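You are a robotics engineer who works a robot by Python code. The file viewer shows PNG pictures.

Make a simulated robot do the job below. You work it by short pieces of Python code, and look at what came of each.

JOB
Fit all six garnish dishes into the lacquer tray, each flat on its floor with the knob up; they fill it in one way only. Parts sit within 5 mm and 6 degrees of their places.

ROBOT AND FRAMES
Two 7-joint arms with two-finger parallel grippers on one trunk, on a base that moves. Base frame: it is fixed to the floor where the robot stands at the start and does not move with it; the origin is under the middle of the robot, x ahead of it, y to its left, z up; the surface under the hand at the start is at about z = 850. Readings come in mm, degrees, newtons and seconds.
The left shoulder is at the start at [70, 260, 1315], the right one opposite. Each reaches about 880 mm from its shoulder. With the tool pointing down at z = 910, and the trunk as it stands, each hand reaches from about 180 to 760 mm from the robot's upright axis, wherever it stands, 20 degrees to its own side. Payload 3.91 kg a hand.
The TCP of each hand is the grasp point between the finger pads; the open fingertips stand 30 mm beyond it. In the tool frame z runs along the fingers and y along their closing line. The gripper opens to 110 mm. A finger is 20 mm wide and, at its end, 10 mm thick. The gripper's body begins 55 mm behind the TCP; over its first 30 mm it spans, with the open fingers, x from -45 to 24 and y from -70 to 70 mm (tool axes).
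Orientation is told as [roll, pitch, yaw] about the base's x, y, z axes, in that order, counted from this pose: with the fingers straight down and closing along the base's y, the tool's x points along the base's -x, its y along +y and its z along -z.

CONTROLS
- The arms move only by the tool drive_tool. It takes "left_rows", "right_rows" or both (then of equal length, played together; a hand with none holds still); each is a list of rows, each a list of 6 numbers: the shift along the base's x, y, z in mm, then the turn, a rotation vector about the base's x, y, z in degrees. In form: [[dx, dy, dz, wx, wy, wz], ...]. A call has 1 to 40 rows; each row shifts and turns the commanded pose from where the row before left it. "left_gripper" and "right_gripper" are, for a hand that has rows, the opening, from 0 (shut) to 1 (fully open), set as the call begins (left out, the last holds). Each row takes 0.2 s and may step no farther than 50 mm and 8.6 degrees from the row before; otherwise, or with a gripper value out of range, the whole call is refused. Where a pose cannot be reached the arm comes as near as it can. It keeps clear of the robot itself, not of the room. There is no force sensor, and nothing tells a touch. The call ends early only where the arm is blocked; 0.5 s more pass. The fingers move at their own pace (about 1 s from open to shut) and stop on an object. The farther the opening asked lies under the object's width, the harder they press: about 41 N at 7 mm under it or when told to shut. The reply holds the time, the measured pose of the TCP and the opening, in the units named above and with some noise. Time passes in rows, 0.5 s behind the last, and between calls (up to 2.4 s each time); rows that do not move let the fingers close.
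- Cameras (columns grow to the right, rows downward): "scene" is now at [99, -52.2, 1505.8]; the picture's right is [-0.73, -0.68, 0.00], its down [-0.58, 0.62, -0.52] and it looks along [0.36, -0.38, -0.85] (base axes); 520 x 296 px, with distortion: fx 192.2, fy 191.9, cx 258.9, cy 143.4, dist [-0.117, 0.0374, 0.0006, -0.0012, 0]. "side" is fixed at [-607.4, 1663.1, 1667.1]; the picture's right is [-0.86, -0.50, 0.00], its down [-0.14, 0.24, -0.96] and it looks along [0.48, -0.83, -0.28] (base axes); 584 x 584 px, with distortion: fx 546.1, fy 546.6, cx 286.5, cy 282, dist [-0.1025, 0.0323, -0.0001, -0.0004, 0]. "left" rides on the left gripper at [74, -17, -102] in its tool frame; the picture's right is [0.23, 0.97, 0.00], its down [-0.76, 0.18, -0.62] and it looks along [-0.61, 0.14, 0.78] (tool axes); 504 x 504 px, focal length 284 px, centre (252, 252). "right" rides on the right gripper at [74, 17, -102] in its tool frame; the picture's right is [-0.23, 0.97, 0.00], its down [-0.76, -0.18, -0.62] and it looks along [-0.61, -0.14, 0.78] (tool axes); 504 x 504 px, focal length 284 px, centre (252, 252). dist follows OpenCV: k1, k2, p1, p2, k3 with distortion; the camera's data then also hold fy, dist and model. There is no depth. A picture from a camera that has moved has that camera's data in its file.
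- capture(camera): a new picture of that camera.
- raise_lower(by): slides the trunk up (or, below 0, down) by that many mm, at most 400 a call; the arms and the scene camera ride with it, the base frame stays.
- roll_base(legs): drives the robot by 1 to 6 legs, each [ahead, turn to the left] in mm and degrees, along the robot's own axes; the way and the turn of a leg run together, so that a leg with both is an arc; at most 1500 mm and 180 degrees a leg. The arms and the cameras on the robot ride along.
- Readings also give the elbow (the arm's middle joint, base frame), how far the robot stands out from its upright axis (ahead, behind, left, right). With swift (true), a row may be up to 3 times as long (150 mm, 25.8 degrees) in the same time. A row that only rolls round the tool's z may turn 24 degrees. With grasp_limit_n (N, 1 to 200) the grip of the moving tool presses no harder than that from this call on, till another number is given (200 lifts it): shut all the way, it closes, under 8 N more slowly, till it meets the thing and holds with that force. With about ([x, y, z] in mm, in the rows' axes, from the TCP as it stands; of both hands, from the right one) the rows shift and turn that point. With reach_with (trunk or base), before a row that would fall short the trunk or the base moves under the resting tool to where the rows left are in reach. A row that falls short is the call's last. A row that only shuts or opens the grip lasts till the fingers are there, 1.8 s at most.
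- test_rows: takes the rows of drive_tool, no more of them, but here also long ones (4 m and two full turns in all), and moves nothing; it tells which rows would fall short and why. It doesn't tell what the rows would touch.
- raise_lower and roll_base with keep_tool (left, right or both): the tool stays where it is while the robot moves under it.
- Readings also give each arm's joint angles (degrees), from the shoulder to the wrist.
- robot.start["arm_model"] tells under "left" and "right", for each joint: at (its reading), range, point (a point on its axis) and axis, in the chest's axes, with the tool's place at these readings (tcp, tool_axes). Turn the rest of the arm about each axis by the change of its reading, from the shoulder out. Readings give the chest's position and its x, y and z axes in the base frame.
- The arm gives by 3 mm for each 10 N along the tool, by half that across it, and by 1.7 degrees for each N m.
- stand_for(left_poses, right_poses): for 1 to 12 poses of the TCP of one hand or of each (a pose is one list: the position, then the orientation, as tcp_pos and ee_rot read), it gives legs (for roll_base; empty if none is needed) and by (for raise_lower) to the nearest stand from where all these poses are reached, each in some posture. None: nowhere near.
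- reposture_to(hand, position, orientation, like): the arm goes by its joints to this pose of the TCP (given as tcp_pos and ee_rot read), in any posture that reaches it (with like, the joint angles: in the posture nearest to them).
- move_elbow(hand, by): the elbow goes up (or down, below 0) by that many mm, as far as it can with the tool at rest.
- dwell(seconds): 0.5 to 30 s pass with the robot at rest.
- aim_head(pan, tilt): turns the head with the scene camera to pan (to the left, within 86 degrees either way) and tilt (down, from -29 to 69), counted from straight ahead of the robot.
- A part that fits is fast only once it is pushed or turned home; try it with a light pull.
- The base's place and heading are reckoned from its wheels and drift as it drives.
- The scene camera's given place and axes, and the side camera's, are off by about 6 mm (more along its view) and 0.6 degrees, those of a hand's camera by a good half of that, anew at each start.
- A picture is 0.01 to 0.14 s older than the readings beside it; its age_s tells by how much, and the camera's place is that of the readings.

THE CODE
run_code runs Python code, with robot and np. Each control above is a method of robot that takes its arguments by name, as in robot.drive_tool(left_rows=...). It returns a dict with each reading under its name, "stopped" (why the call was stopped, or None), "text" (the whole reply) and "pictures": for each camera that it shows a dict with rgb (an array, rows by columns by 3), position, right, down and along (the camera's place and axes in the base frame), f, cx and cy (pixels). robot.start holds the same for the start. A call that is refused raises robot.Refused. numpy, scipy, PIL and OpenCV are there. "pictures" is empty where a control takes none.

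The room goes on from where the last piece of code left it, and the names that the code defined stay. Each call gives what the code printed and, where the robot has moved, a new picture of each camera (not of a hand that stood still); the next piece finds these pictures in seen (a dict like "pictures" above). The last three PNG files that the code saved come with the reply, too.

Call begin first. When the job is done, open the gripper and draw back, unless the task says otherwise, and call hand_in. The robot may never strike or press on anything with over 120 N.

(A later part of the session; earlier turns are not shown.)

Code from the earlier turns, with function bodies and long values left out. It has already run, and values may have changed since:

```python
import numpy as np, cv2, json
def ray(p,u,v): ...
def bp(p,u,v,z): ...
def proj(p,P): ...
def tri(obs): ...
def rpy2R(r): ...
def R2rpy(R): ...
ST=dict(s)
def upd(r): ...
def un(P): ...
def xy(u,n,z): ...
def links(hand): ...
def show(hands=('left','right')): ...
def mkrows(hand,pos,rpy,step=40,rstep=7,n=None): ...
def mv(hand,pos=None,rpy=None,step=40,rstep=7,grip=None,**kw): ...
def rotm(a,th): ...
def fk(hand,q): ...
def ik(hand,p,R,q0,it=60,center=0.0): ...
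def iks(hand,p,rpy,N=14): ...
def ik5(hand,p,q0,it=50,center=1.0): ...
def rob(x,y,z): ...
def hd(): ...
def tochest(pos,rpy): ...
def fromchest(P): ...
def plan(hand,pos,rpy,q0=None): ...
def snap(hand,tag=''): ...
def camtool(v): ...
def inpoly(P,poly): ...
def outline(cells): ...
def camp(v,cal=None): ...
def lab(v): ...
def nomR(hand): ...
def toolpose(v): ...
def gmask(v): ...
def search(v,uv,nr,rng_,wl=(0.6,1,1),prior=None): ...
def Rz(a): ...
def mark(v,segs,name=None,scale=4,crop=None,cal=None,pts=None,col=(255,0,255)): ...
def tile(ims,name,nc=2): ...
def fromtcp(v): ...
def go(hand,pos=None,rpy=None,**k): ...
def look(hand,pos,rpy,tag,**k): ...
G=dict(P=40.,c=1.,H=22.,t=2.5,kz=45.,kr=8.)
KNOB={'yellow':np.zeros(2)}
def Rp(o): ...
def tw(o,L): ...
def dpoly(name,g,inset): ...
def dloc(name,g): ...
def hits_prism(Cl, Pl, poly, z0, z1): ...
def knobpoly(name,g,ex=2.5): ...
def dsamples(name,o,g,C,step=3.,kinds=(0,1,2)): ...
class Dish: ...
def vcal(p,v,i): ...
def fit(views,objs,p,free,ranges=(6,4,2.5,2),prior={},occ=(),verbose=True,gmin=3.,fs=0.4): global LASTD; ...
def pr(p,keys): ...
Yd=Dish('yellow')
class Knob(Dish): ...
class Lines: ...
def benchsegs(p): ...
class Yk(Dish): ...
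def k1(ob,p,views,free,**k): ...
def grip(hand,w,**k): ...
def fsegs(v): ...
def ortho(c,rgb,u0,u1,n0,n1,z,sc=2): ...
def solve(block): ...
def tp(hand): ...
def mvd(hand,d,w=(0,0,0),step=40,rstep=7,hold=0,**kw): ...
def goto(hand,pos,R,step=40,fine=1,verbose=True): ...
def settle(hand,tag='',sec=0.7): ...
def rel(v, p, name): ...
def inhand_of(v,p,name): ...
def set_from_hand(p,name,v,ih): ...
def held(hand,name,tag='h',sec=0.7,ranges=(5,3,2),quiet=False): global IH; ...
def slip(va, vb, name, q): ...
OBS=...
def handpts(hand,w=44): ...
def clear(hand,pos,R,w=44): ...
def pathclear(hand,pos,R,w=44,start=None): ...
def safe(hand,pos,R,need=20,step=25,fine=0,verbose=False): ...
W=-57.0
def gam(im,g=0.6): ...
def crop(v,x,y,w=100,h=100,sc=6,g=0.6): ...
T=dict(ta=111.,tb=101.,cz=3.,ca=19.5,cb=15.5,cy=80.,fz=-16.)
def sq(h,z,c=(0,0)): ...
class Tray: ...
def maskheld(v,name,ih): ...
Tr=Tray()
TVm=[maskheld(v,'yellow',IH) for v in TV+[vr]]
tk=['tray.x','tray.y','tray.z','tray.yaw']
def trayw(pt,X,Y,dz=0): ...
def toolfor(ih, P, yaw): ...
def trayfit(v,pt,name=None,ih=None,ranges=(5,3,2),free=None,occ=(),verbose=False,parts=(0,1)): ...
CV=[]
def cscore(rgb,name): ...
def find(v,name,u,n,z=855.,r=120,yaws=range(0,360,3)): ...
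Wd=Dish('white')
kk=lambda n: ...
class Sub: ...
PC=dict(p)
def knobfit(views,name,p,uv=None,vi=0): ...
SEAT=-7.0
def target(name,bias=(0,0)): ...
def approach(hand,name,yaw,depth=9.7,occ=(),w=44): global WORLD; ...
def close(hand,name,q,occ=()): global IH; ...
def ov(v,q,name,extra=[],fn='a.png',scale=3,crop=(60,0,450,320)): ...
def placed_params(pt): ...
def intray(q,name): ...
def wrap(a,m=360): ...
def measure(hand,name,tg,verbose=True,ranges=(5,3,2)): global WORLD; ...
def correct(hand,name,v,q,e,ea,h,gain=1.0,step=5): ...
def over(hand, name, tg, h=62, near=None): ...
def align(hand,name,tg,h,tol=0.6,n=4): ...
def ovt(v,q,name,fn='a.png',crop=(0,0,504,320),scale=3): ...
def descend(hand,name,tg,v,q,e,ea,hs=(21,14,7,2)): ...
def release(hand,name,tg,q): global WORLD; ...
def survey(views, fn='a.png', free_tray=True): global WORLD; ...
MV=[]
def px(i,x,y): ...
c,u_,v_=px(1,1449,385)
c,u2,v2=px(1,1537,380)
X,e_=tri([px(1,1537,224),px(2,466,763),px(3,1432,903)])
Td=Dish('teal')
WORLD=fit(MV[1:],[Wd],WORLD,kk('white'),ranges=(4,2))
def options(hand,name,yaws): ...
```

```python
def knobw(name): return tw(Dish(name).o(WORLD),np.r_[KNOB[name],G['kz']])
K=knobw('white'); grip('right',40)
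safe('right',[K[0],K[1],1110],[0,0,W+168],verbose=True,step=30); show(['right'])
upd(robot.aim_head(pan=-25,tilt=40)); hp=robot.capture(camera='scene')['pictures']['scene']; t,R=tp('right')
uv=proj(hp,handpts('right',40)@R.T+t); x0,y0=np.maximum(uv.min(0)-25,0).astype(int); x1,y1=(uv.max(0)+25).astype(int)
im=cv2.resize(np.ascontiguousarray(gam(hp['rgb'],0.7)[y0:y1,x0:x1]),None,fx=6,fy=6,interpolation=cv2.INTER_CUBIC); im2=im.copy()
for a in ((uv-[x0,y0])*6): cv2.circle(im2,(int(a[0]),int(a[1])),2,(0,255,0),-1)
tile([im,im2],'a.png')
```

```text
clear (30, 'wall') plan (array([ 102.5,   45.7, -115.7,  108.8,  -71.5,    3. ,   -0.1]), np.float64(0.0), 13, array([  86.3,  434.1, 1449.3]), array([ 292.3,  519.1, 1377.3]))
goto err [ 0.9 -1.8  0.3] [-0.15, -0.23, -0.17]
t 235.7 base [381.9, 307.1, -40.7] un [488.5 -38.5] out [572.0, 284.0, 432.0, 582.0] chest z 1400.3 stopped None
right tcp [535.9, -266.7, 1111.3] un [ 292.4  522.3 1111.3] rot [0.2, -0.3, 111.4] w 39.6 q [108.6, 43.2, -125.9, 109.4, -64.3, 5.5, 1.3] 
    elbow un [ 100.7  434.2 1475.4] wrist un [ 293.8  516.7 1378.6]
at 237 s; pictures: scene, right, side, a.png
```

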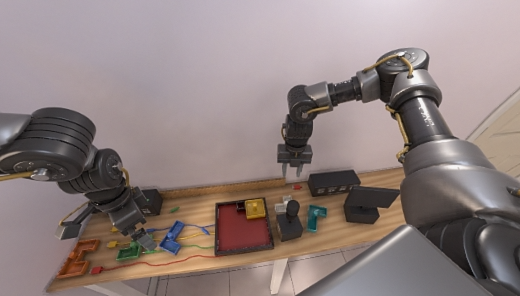

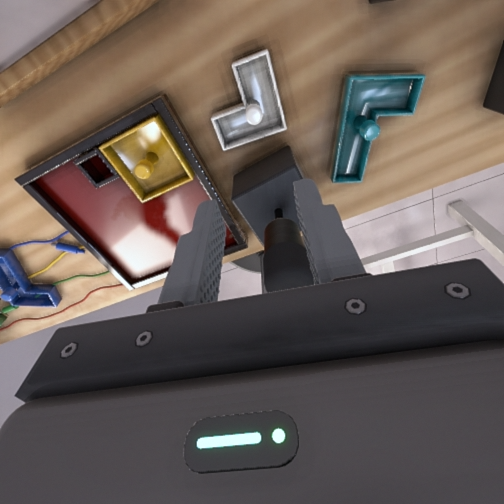

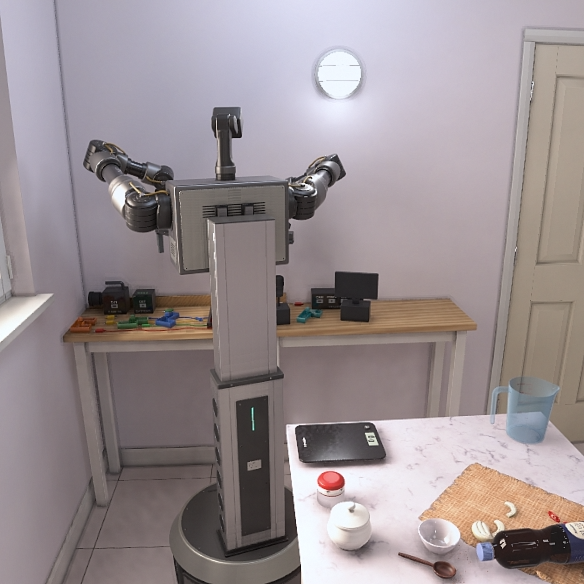

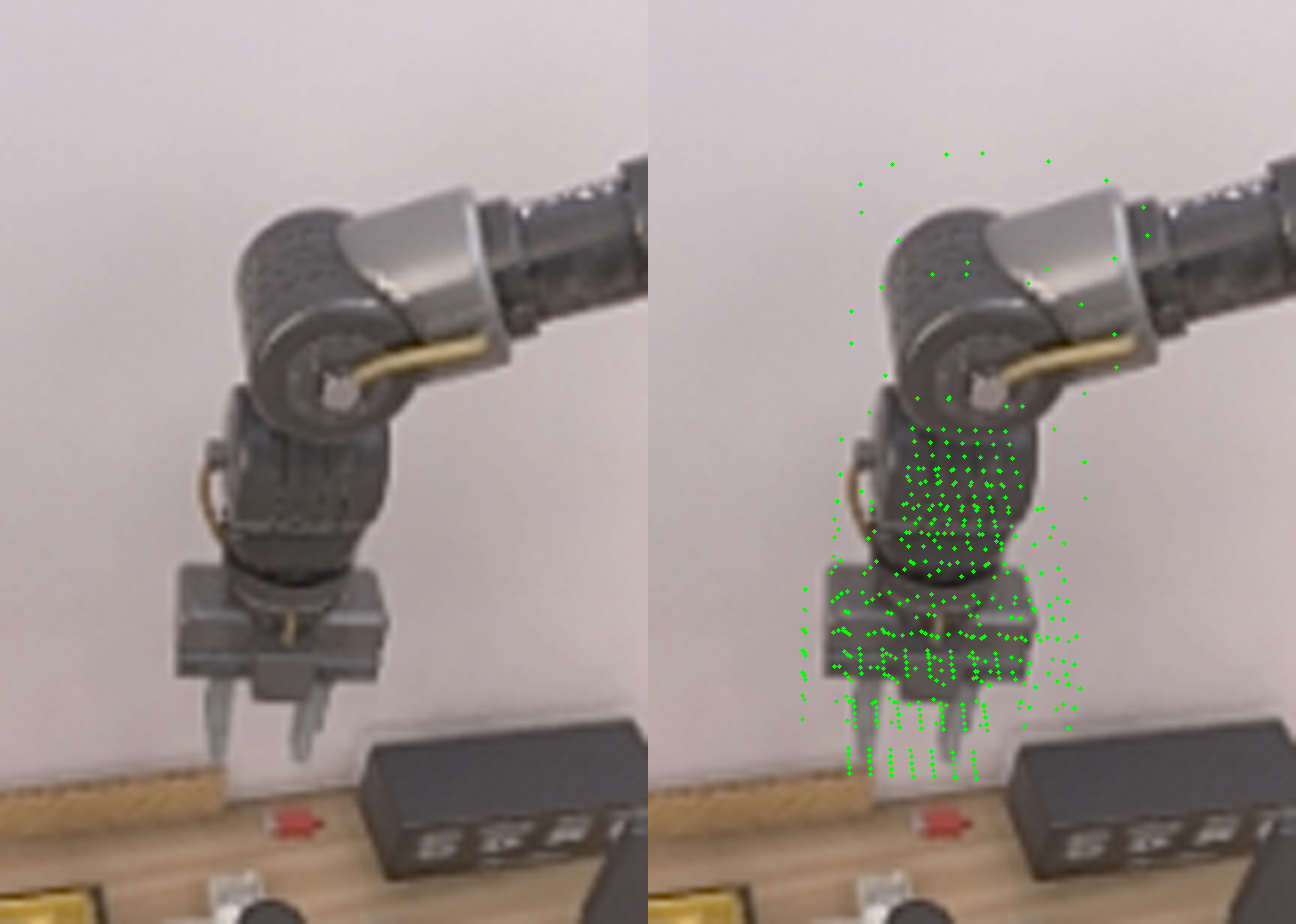

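```python
v,q=approach('right','white',W+168,w=40); v,q=close('right','white',q); ov(v,q,'white'); show(['right'])
```

```text
white 0:0.63(88)
 hover [-1.8  1.6 54.9]
white 0:0.90(73)
 near [ 0.8  0.6 22.8] z 854.2
white 0:0.40(58)
 at [ 1.2 -4.2  7.7] z 855.7
white 0:0.46(57)
 at [ 0.2 -0.4  8.8] z 857.0
white 0:0.25(73)
 gripped w 16.5 [ 0.4 -0.4  9.8]
white 0:0.12(72)
w 16.5 knob in tool [-0.2 -0.8  9.3] change [ 0.4  0.2 -0.5] [-0.8  1.4  0.2] tilt 1.31 -0.68
white 0:0.13(72)
w 16.5 knob in tool [-0.2 -0.7  9.4] change [ 0.4  0.1 -0.4] [-0.7  1.4  0.1] tilt 1.22 -0.66
t 249.0 base [381.9, 307.1, -40.7] un [488.5 -38.5] out [576.0, 284.0, 432.0, 557.0] chest z 1399.8 stopped None
right tcp [540.5, -268.1, 919.4] un [295.4 526.1 919.4] rot [0.3, 0.0, 111.2] w 16.5 q [80.3, 38.3, -121.8, 89.5, -52.4, -7.4, -10.8] 
    elbow un [ 130.1  447.1 1333.3] wrist un [ 292.1  535.7 1185.6]
at 249 s; pictures: scene, right, side, a.png
```

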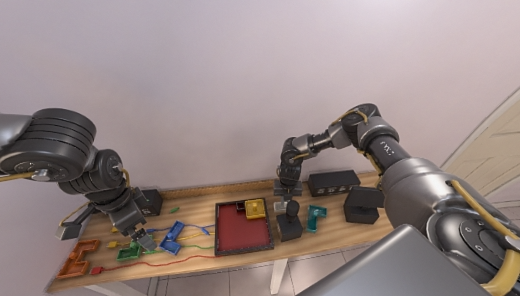

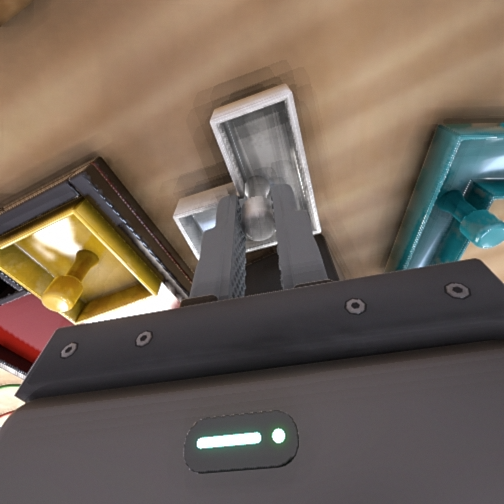

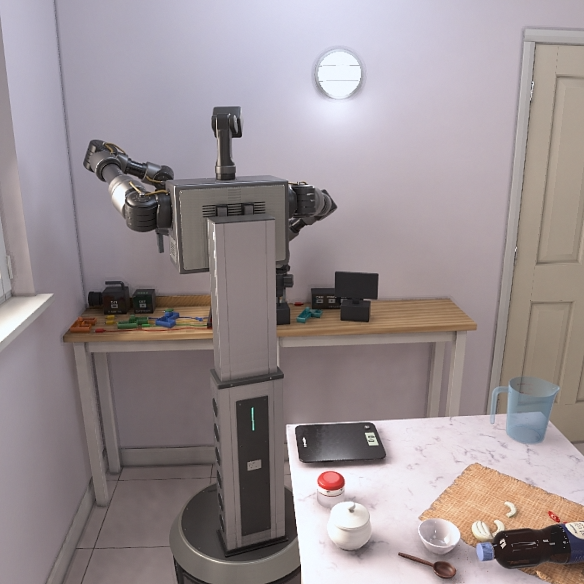

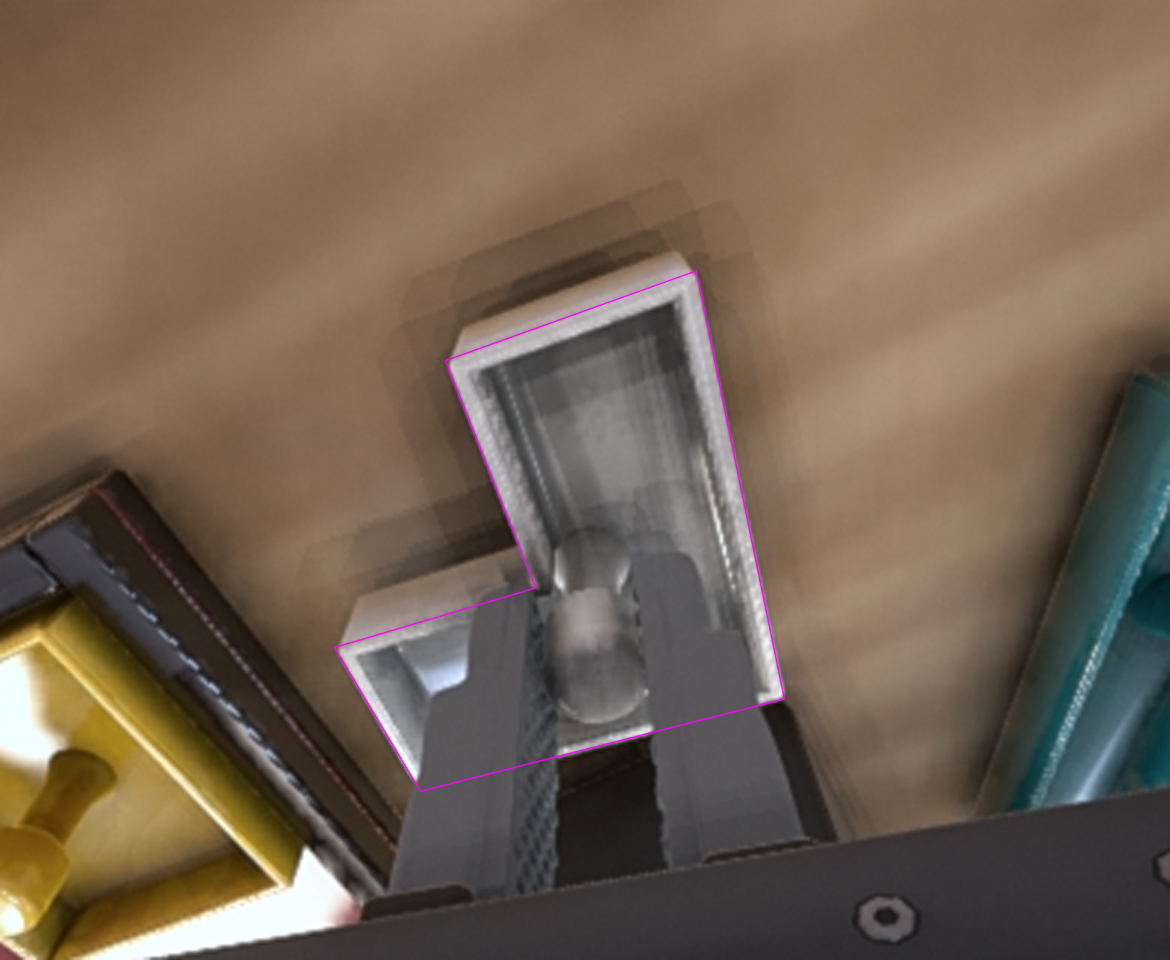

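```python
tg=target('white',(-0.6,0.6)); t0,R0_=tp('right')
safe('right',[t0[0],t0[1],1000],R0_,need=15,step=12,verbose=True); assert ST['right_grip_width']>14
safe('right',xy(440,522,1000),R0_,need=12,step=20,verbose=True)
safe('right',xy(500,495,1000),R0_,need=15,step=20)
t,R=over('right','white',tg,70); safe('right',xy(530,500,1000),R,need=15,step=20,verbose=True)
t,R=over('right','white',tg,45); safe('right',t,R,step=15,verbose=True)
v,q,e,ea=align('right','white',tg,28); ovt(v,q,'white'); show(['right'])
```

```text
clear (24, 'mic') plan (array([  83.7,   44. , -108.7,   98.8,  -68.2,   -8. ,   -7.7]), np.float64(0.0), 16, array([  98.6,  440.9, 1358. ]), array([ 292.4,  535.4, 1266.7]))
goto err [-0.9  0.6  0.4] [-0.01, 0.02, -0.01]
clear (25, 'mic') plan (array([  85.5,   23. , -111.4,   90.2,  -67.3,   -4.2,    5.5]), np.float64(0.0), 17, array([ 232.8,  475. , 1360.5]), array([ 441. ,  528. , 1267.2]))
goto err [-0.2 -0.6  0.3] [0.06, 0.05, 0.03]
clear (47, 'wall') plan (array([  85.9,   10.2, -112.2,   84.2,  -66.8,   -2.3,  -83.5]), np.float64(0.0), 17, array([ 316.5,  470.7, 1359.6]), array([ 529.7,  500.8, 1267.4]))
goto err [1.8 1.  2.3] [-0.22, -0.24, 0.2]
clear (43, 'wall') plan (array([  79.8,    6.5, -109.6,   64.9,  -66.9,   -1.2,  -97.8]), np.float64(0.0), 17, array([ 339.8,  458.8, 1322. ]), array([ 538.6,  542.6, 1231.1]))
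goto err [-1.3  0.2 -2. ] [-0.09, 0.26, 0.22]
 err XY [-0.7  0. ] height 46.7 yaw -0.76 | fit 0.46 0.13 139 inhand [-0.4 -0.1  0. ] tray [ 0.4 -1.   0.5  0.1]
 err XY [-0.3  0.1] height 28.7 yaw 0.18 | fit 0.27 0.31 125 inhand [ 0.1  0.1 -0. ] tray [ 0.6 -2.   1.3  0.6]
t 261.6 base [381.9, 307.1, -40.7] un [488.5 -38.5] out [641.0, 284.0, 432.0, 332.0] chest z 1399.7 stopped None
right tcp [754.1, -146.0, 947.2] un [540.7 545.6 947.2] rot [0.5, 0.4, -151.8] w 16.5 q [85.4, 2.3, -128.9, 67.2, -51.5, 9.2, -88.9] 
    elbow un [ 362.8  456.9 1352.4] wrist un [ 539.8  528.4 1213.5]
at 262 s; pictures: scene, right, side, a.png
```

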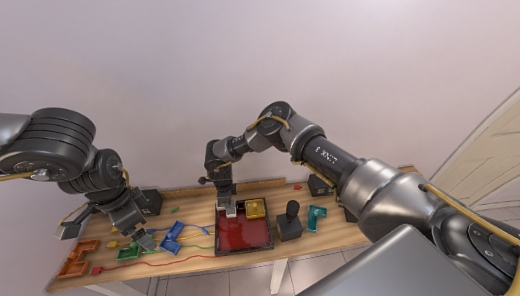

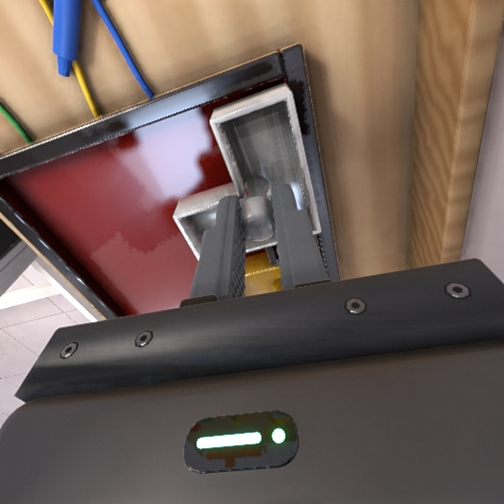

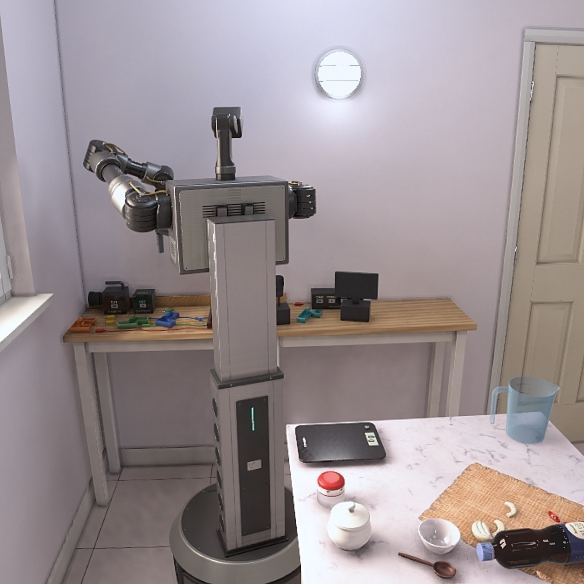

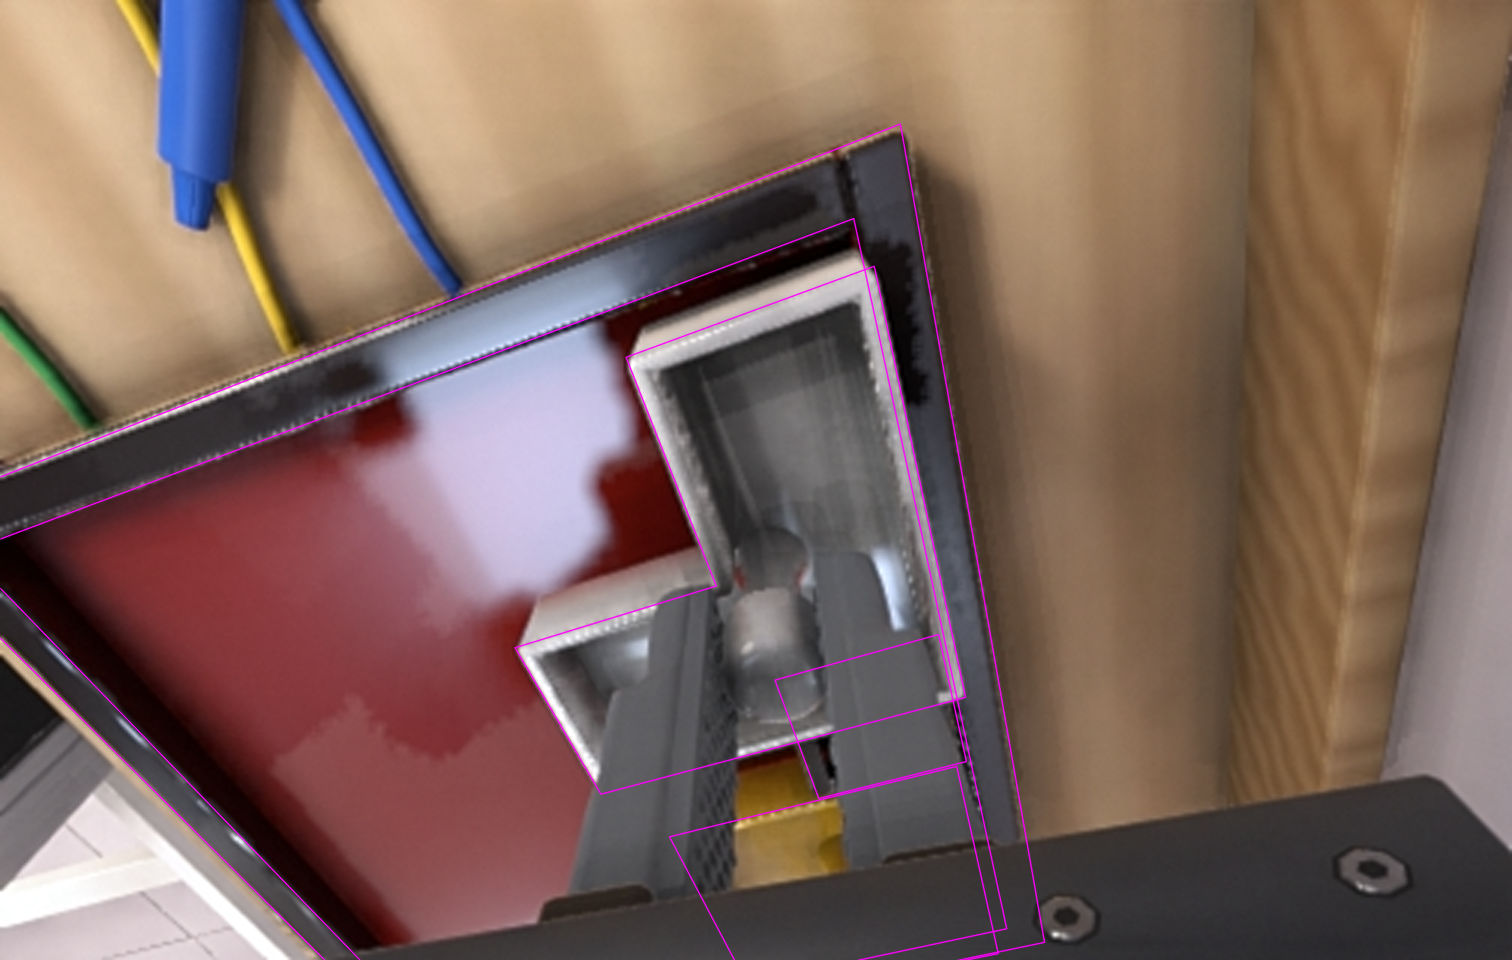

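```python
def trayfit(v,pt,name=None,ih=None,ranges=(5,3,2),free=None,occ=(),verbose=False,parts=(0,1)):
    vm=maskheld(v,name,ih) if name else v; pt=dict(pt); pt['tray.rx']=0.;pt['tray.ry']=0.
    return fit([vm],[Tray(parts)],pt,tk+['tray.rx','tray.ry'],ranges=ranges,occ=occ,verbose=verbose,prior={'tray.rx':0.5,'tray.ry':0.5,'tray.z':2.})
v,q,e,ea=measure('right','white',tg); pr(q,['tray.rx','tray.ry'])
D_,o_=LASTD; 
for k in np.unique(D_[0][2]): print(k,(D_[0][2]==k).sum(),np.round(np.percentile(o_[0][D_[0][2]==k],[15,50,85]),2).tolist())
ex=list(Tr.segs(q)[:8]); mark(v,ex,'a.png',scale=4,crop=np.array([0,20,370,320]),pts=D_[0][4],col=(255,0,255))
```

```text
err XY [-0.2  0.2] height 29.1 yaw 0.19 | fit 0.27 0.32 124 inhand [ 0.1  0.1 -0. ] tray [ 0.5 -2.   1.1  0.6]
tray.rx=-0.08, tray.ry=-0.18
0 25 [-0.2, -0.04, 0.18]
2 22 [-0.57, -0.11, 0.62]
4 27 [-0.58, -0.01, 0.73]
7 47 [-0.8, -0.07, 0.69]
12 3 [1.15, 1.38, 1.43]
at 262 s; pictures: scene, side, a.png
```

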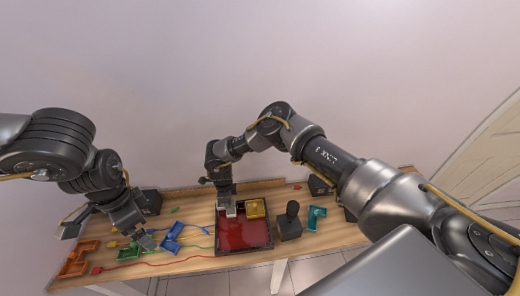

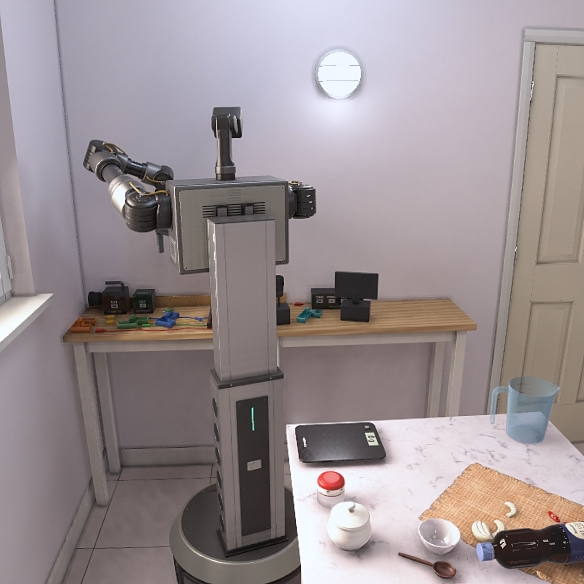

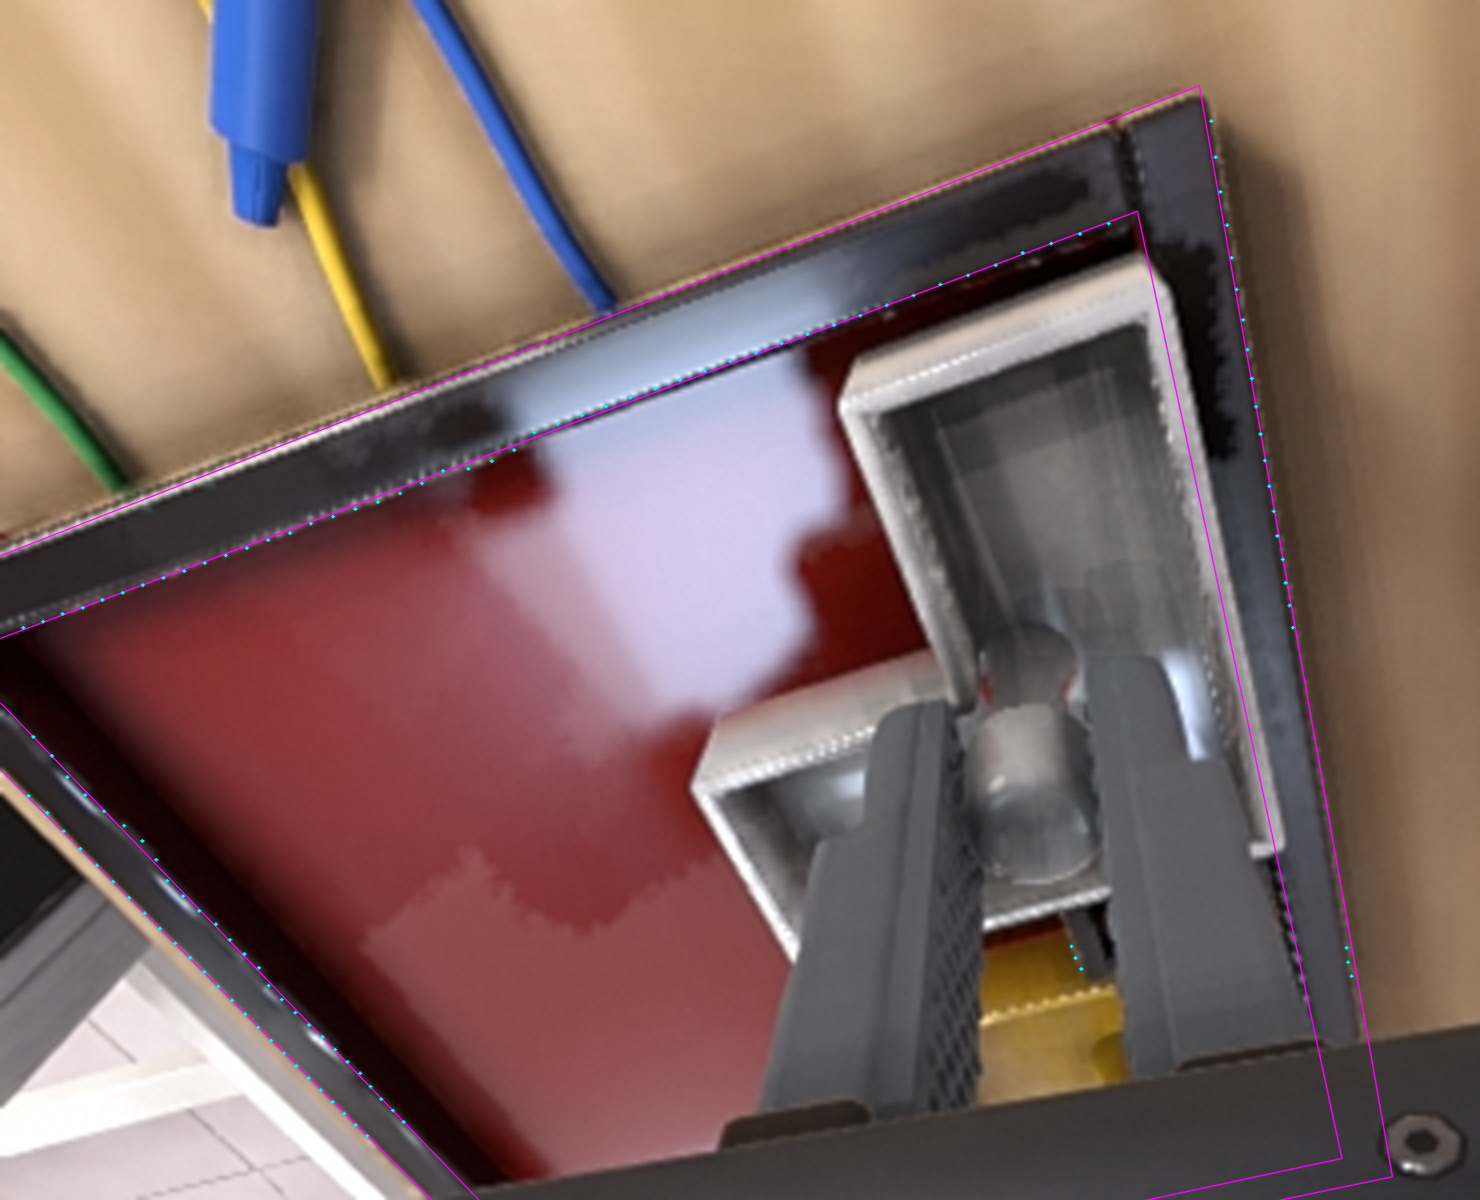

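```python
T.update(ta2=111.3,tb2=101.0)
class Tray:
    key='tray'; wl=(0.8,1,1)
    def __init__(s,parts=(0,1,3)): s.parts=tuple(parts)+((5,) if 0 in parts else ())+((6,) if 1 in parts else ())
    def o(s,p): return {k:p.get('tray.'+k,0.) for k in('x','y','z','yaw','rx','ry')}
    def loc(s,p):
        g={k:p.get(k,T[k]) for k in T}; return np.concatenate([sq(g['ta'],0),sq(g['tb'],0),sq(g['tb'],g['fz']),sq(g['ca'],g['cz'],(0,g['cy'])),sq(g['cb'],g['cz'],(0,g['cy'])),sq(g['ta2'],0),sq(g['tb2'],0)])
    def segs(s,p): return tw(s.o(p),s.loc(p).reshape(-1,3)).reshape(-1,2,3)
    def samples(s,p,C):
        S=s.loc(p); o=s.o(p); Cl=(C-np.array([o['x'],o['y'],o['z']]))@Rp(o); I=[];Tt=[]
        for k,(a,b) in enumerate(S):
            d=b-a; l=np.linalg.norm(d); no=np.array([d[1],-d[0],0])/l; fr=no@(Cl-a)>0; part=k//4
            if part not in s.parts: continue
            if part in(0,1,2) and fr: continue
            if part in(5,6) and not fr: continue
            if part==3 and k%4==2: continue
            t=np.arange(4,l-3.9,{0:2.5,3:3,1:5,6:6}.get(part,4))/l
            if part!=3 and k%4==2: t=t[np.abs(t-0.5)*l>34]
            I+=[k]*len(t);Tt+=list(t)
        return np.array(I),np.array(Tt)
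    def hides(s,p,C,Pw):
        o=s.o(p);R=Rp(o);t=np.array([o['x'],o['y'],o['z']]); Cl=(C-t)@R;Pl=(Pw-t)@R; g={k:p.get(k,T[k]) for k in T}
        s_=(0-Pl[:,2])/(Cl[2]-Pl[:,2]); Q=Pl+(Cl-Pl)*s_[:,None]; h=(s_>0)&(np.abs(Q[:,:2]).max(1)>g['tb']-1.5)&(np.abs(Pl[:,:2]).max(1)<g['ta']+1)
        return h|hits_prism(Cl,Pl,sq(g['ca']+1,0,(0,g['cy']))[:,0,:2],g['fz'],g['cz'])
Tr=Tray()
vs=CV+TVm[:4]; q0=dict(WORLD); q0.update({k:T[k] for k in T}); q0.update({k:PC[k] for k in kk('yellow')})
vk=['v%d.%d'%(i,k) for i in range(len(vs)) for k in range(6)]; q0.update({k:0. for k in vk})
q1=fit(vs,[Tr],q0,tk+['ta','tb','ta2','tb2']+vk,ranges=(3,2),prior={k:(0.25 if int(k[-1])<3 else 0.05) for k in vk},occ=[Yd]); pr(q1,tk+['ta','tb','ta2','tb2'])
for part in (0,1,5,6):
    rr_=np.concatenate([r_[d[2]//4==part] for d,r_ in zip(*LASTD)]); print(part,len(rr_),np.round(np.percentile(rr_,[15,50,85]),2).tolist())
T.update({k:q1[k] for k in ['ta','tb','ta2','tb2']})
v,q,e,ea=measure('right','white',tg); pr(q,['tray.rx','tray.ry']); D_,o_=LASTD
for k in np.unique(D_[0][2]): print(k,(D_[0][2]==k).sum(),np.round(np.percentile(o_[0][D_[0][2]==k],[15,50,85]),2).tolist())
```

```text
tray 0:0.16(306) 1:0.17(295) 2:0.23(303) 3:0.17(262) 4:0.13(301) 5:0.25(360) 6:0.18(453) 7:0.17(204) 8:0.17(188) 9:0.13(112) 10:0.23(152)
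tray.x=671.40, tray.y=-113.73, tray.z=875.25, tray.yaw=-147.90, ta=112.03, tb=101.26, ta2=-31176217.03, tb2=101.55
0 1853 [-0.29, 0.01, 0.25]
1 838 [-0.33, -0.02, 0.45]
Traceback (most recent call last):
  File "code57", line 31, in <module>
    rr_=np.concatenate([r_[d[2]//4==part] for d,r_ in zip(*LASTD)]); print(part,len(rr_),np.round(np.percentile(rr_,[15,50,85]),2).tolist())
                                                                                                  ~~~~~~~~~~~~~^^^^^^^^^^^^^^^^
IndexError: index -1 is out of bounds for axis 0 with size 0
at 262 s; pictures: none, as the robot has not moved
```

```python
T.update(ta=112.03,tb=101.26,tb2=101.5,ta2=111.4)
v,q,e,ea=measure('right','white',tg); pr(q,['tray.rx','tray.ry']); D_,o_=LASTD
for k in np.unique(D_[0][2]): print(k,(D_[0][2]==k).sum(),np.round(np.percentile(o_[0][D_[0][2]==k],[15,50,85]),2).tolist())
v,q,e,ea=align('right','white',tg,28)
ok,(v,q,e,ea)=descend('right','white',tg,v,q,e,ea); print(ok); ovt(v,q,'white')
```

```text
err XY [-0.3  0.2] height 29.0 yaw 0.17 | fit 0.28 0.33 179 inhand [ 0.1  0.1 -0. ] tray [ 0.4 -2.   1.2  0.6]
tray.rx=-0.02, tray.ry=-0.26
0 40 [-0.18, 0.02, 0.17]
2 35 [-0.64, -0.04, 0.61]
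4 22 [-0.31, 0.05, 0.75]
12 4 [1.3, 1.32, 1.33]
23 47 [-0.63, 0.18, 0.92]
27 31 [-0.87, -0.27, 0.41]
 err XY [-0.3  0.2] height 29.0 yaw 0.18 | fit 0.26 0.33 179 inhand [ 0.1  0.1 -0. ] tray [ 0.4 -2.   1.2  0.6]
 err XY [ 0.3 -0.6] height 19.9 yaw 0.1 | fit 0.33 0.39 165 inhand [ 0.1  0.  -0. ] tray [ 0.3 -2.1  0.4  0.7]
 err XY [ 0.5 -0.1] height 13.4 yaw 0.02 | fit 0.28 0.48 151 inhand [ 0.  0. -0.] tray [ 1.1 -0.2  1.1  0.7]
 err XY [ 0.7 -0.2] height 7.4 yaw -0.37 | fit 0.51 0.45 138 inhand [-0.4 -0.   0. ] tray [ 1.2 -1.4  1.4  0.8]
 err XY [0.5 0.4] height 1.5 yaw -0.36 | fit 0.3 0.52 129 inhand [-0.3 -0.   0. ] tray [ 0.4 -0.3 -0.   0.8]
 err XY [-1.   0.1] height -0.5 yaw 0.87 | fit 0.32 0.19 116 inhand [-0.3  0.   0. ] tray [ 0.7  0.4  0.1 -0.2]
True
at 271 s; pictures: scene, right, side, a.png
```

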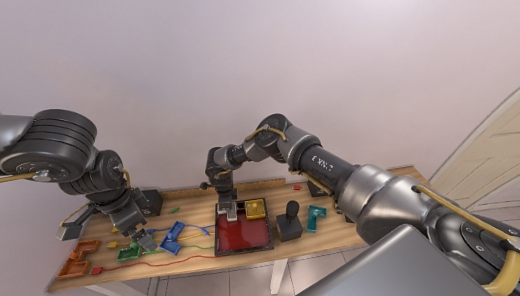

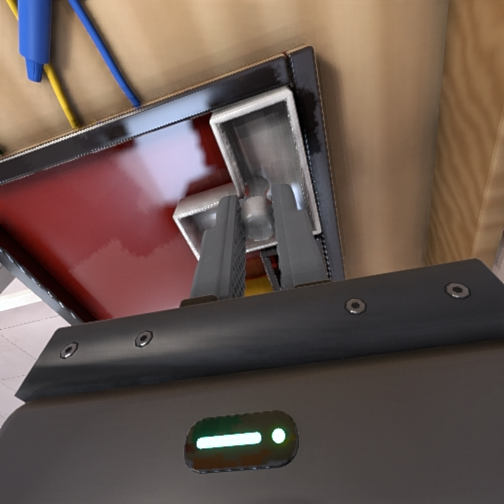

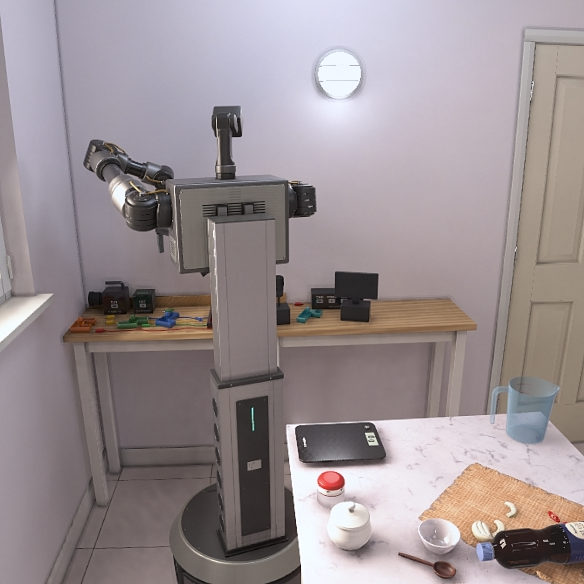

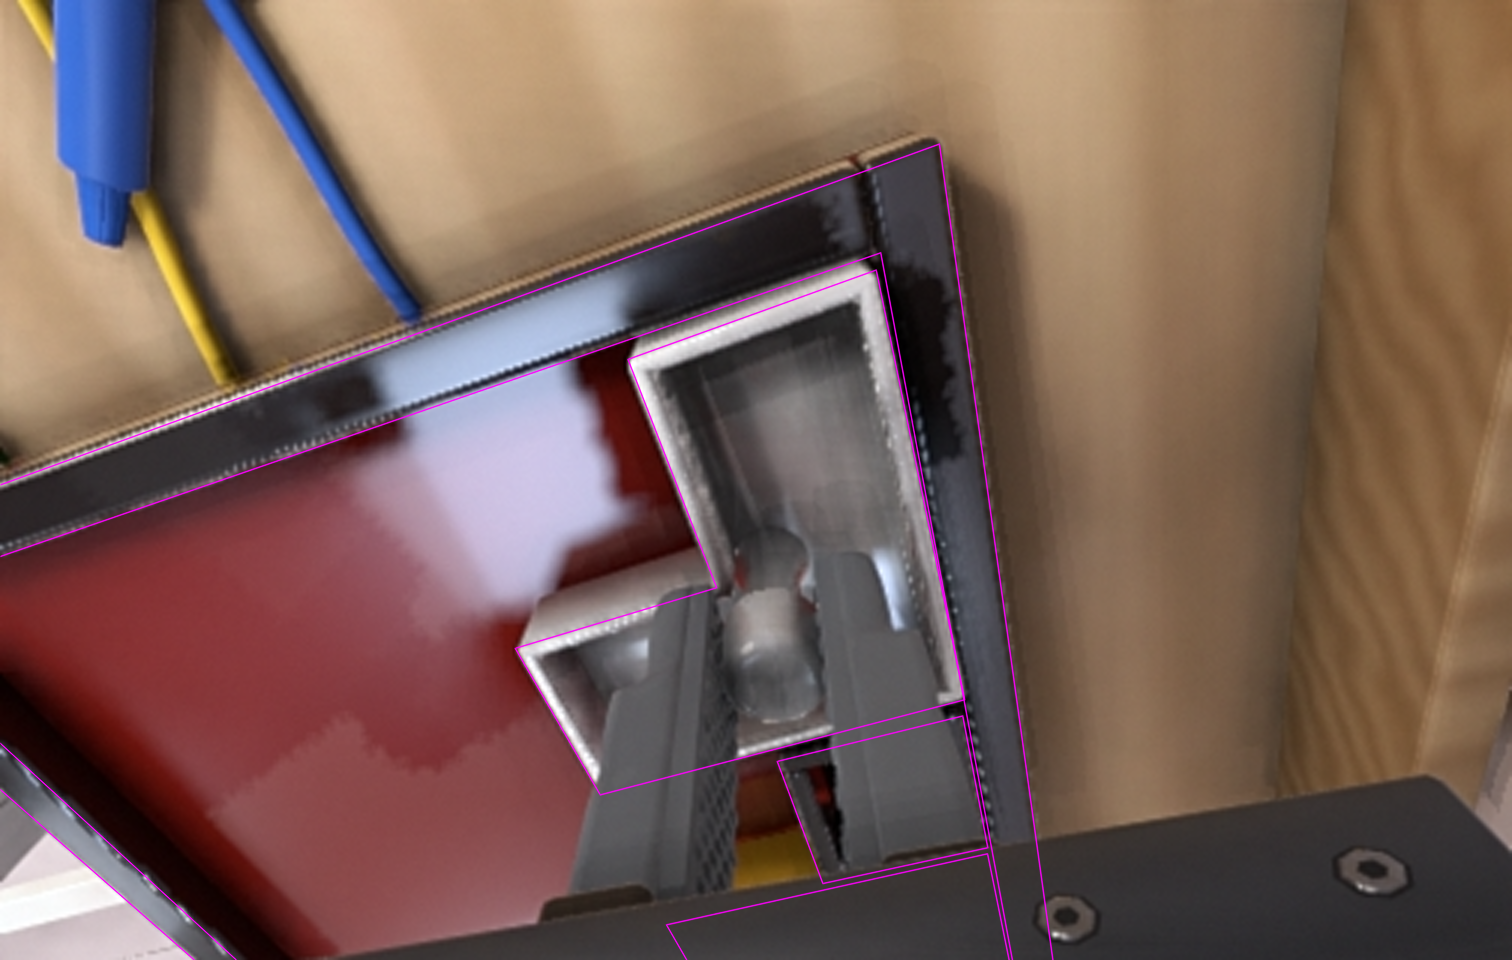

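```python
def trayfit(v,pt,name=None,ih=None,ranges=(5,3,2),free=None,occ=(),verbose=False,parts=(0,1)):
    vm=maskheld(v,name,ih) if name else v; pt=dict(pt); pt['tray.rx']=0.;pt['tray.ry']=0.
    return fit([vm],[Tray(parts)],pt,tk+['tray.rx','tray.ry'],ranges=ranges,occ=occ,verbose=verbose,prior={'tray.rx':0.3,'tray.ry':0.3,'tray.z':1.,'tray.yaw':0.15})
correct('right','white',v,q,e,ea,1.5,gain=0.8); v,q,e,ea=measure('right','white',tg)
correct('right','white',v,q,e,ea,-1.2,gain=0.5,step=2); v,q,e,ea=measure('right','white',tg)
assert e[2]<1.0
release('right','white',tg,q); safe('right',xy(500,490,1060),[0,0,W+280]); v1=settle('right','s')
safe('right',xy(480,490,1060),[0,0,W+180],step=40); safe('right',xy(500,500,1060),[0,0,W+60],step=40); v2=settle('right','s'); survey([v1,v2])
```

```text
err XY [ 0.3 -0.3] height 1.0 yaw 0.1 | fit 0.31 0.29 127 inhand [-0.3  0.   0. ] tray [ 0.6 -0.2  0.8  0.1]
 err XY [-1.2 -0. ] height -0.4 yaw 0.38 | fit 0.31 0.2 116 inhand [-0.3  0.   0. ] tray [ 0.3 -0.7 -0.1  0. ]
yellow off place [[-0.0, 0.2, 0.0, -0.0], [-0.3, 0.0, 0.1, 0.1]]
white off place [[-0.7, 0.7, 0.0, 0.6], [-1.2, 0.5, 0.0, 0.7]]
at 288 s; pictures: scene, right, side, a.png
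```

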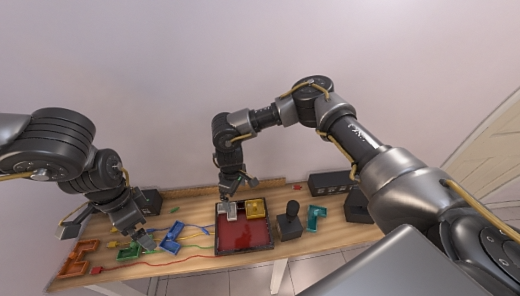

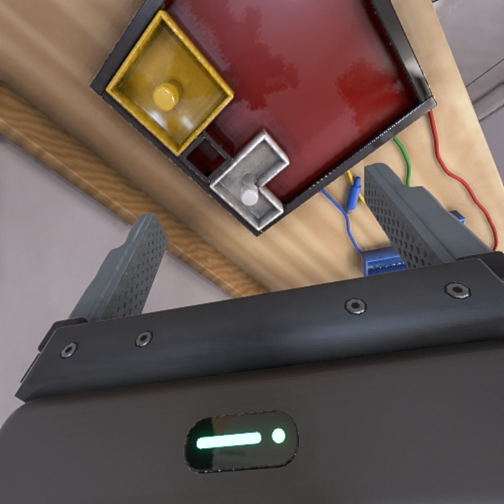

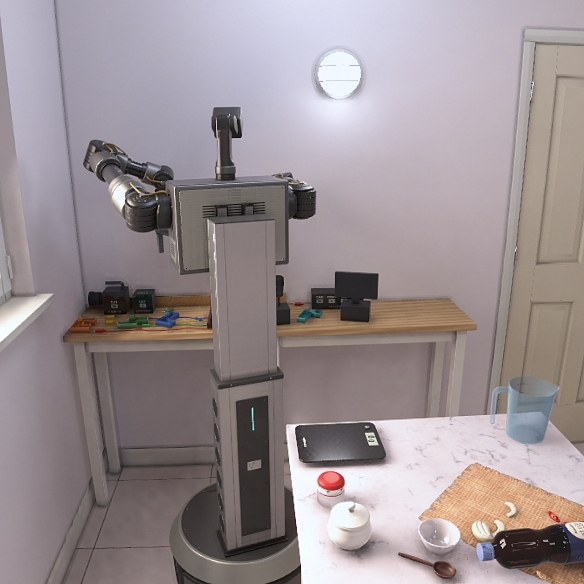

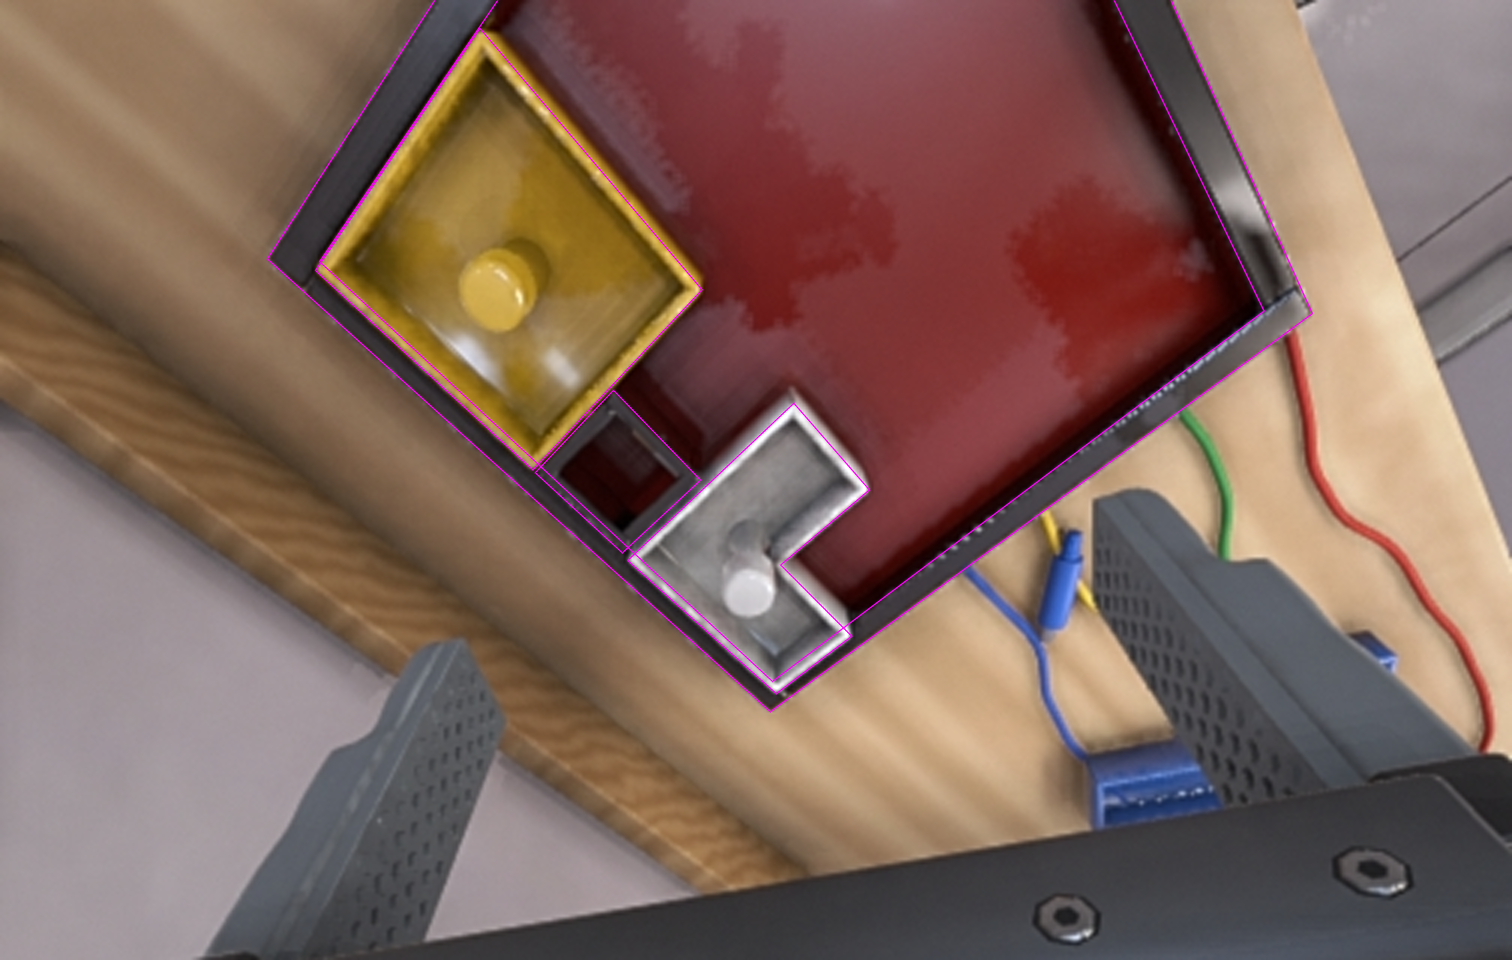

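```python
grip('right',40); K=knobw('teal')
safe('right',xy(470,470,1120),[0,0,W+40],step=30)
safe('right',[K[0],K[1],1120],[0,0,W+8],step=30,verbose=True)
v,q=approach('right','teal',W+8,w=40); v,q=close('right','teal',q); ov(v,q,'teal'); show(['right'])
```

```text
clear (34, 'mic') plan (array([ 106.3,   66.6, -114.9,  125. ,  -78.2,   -0.3,  155.3]), np.float64(0.0), 6, array([ -22.9,  352. , 1435. ]), array([ 183.7,  451.4, 1387.5]))
goto err [-0.3 -0.2  1.3] [-0.05, -0.07, 0.05]
teal 0:0.30(145)
 hover [ 0.6  2.  56.3]
teal 0:0.30(128)
 near [ 0.7 -0.  20.7] z 854.9
teal 0:0.31(124)
 at [-1.4  0.7 10.7] z 855.0
teal 0:0.31(127)
 at [0.2 0.  9.4] z 855.9
teal 0:0.33(116)
 gripped w 16.4 [0.4 0.5 9.3]
teal 0:0.23(108)
w 16.4 knob in tool [1.7 0.7 9.4] change [-0.6  0.3  0.1] [-0.2 -2.7  0.2] tilt 2.09 1.58
teal 0:0.22(108)
w 16.4 knob in tool [1.6 0.7 9.5] change [-0.7  0.3  0.2] [-0.2 -2.7  0.2] tilt 2.17 1.65
t 306.5 base [381.9, 307.1, -40.7] un [488.5 -38.5] out [501.0, 284.0, 432.0, 648.0] chest z 1402.0 stopped None
right tcp [406.9, -268.1, 919.3] un [185.1 450.8 919.3] rot [0.1, 0.1, -48.8] w 16.4 q [75.5, 58.2, -118.9, 104.0, -51.0, -16.6, 140.0] 
    elbow un [  14.5  382.7 1333.1] wrist un [ 171.4  470.4 1183. ]
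at 307 s; pictures: scene, right, side, a.png
```

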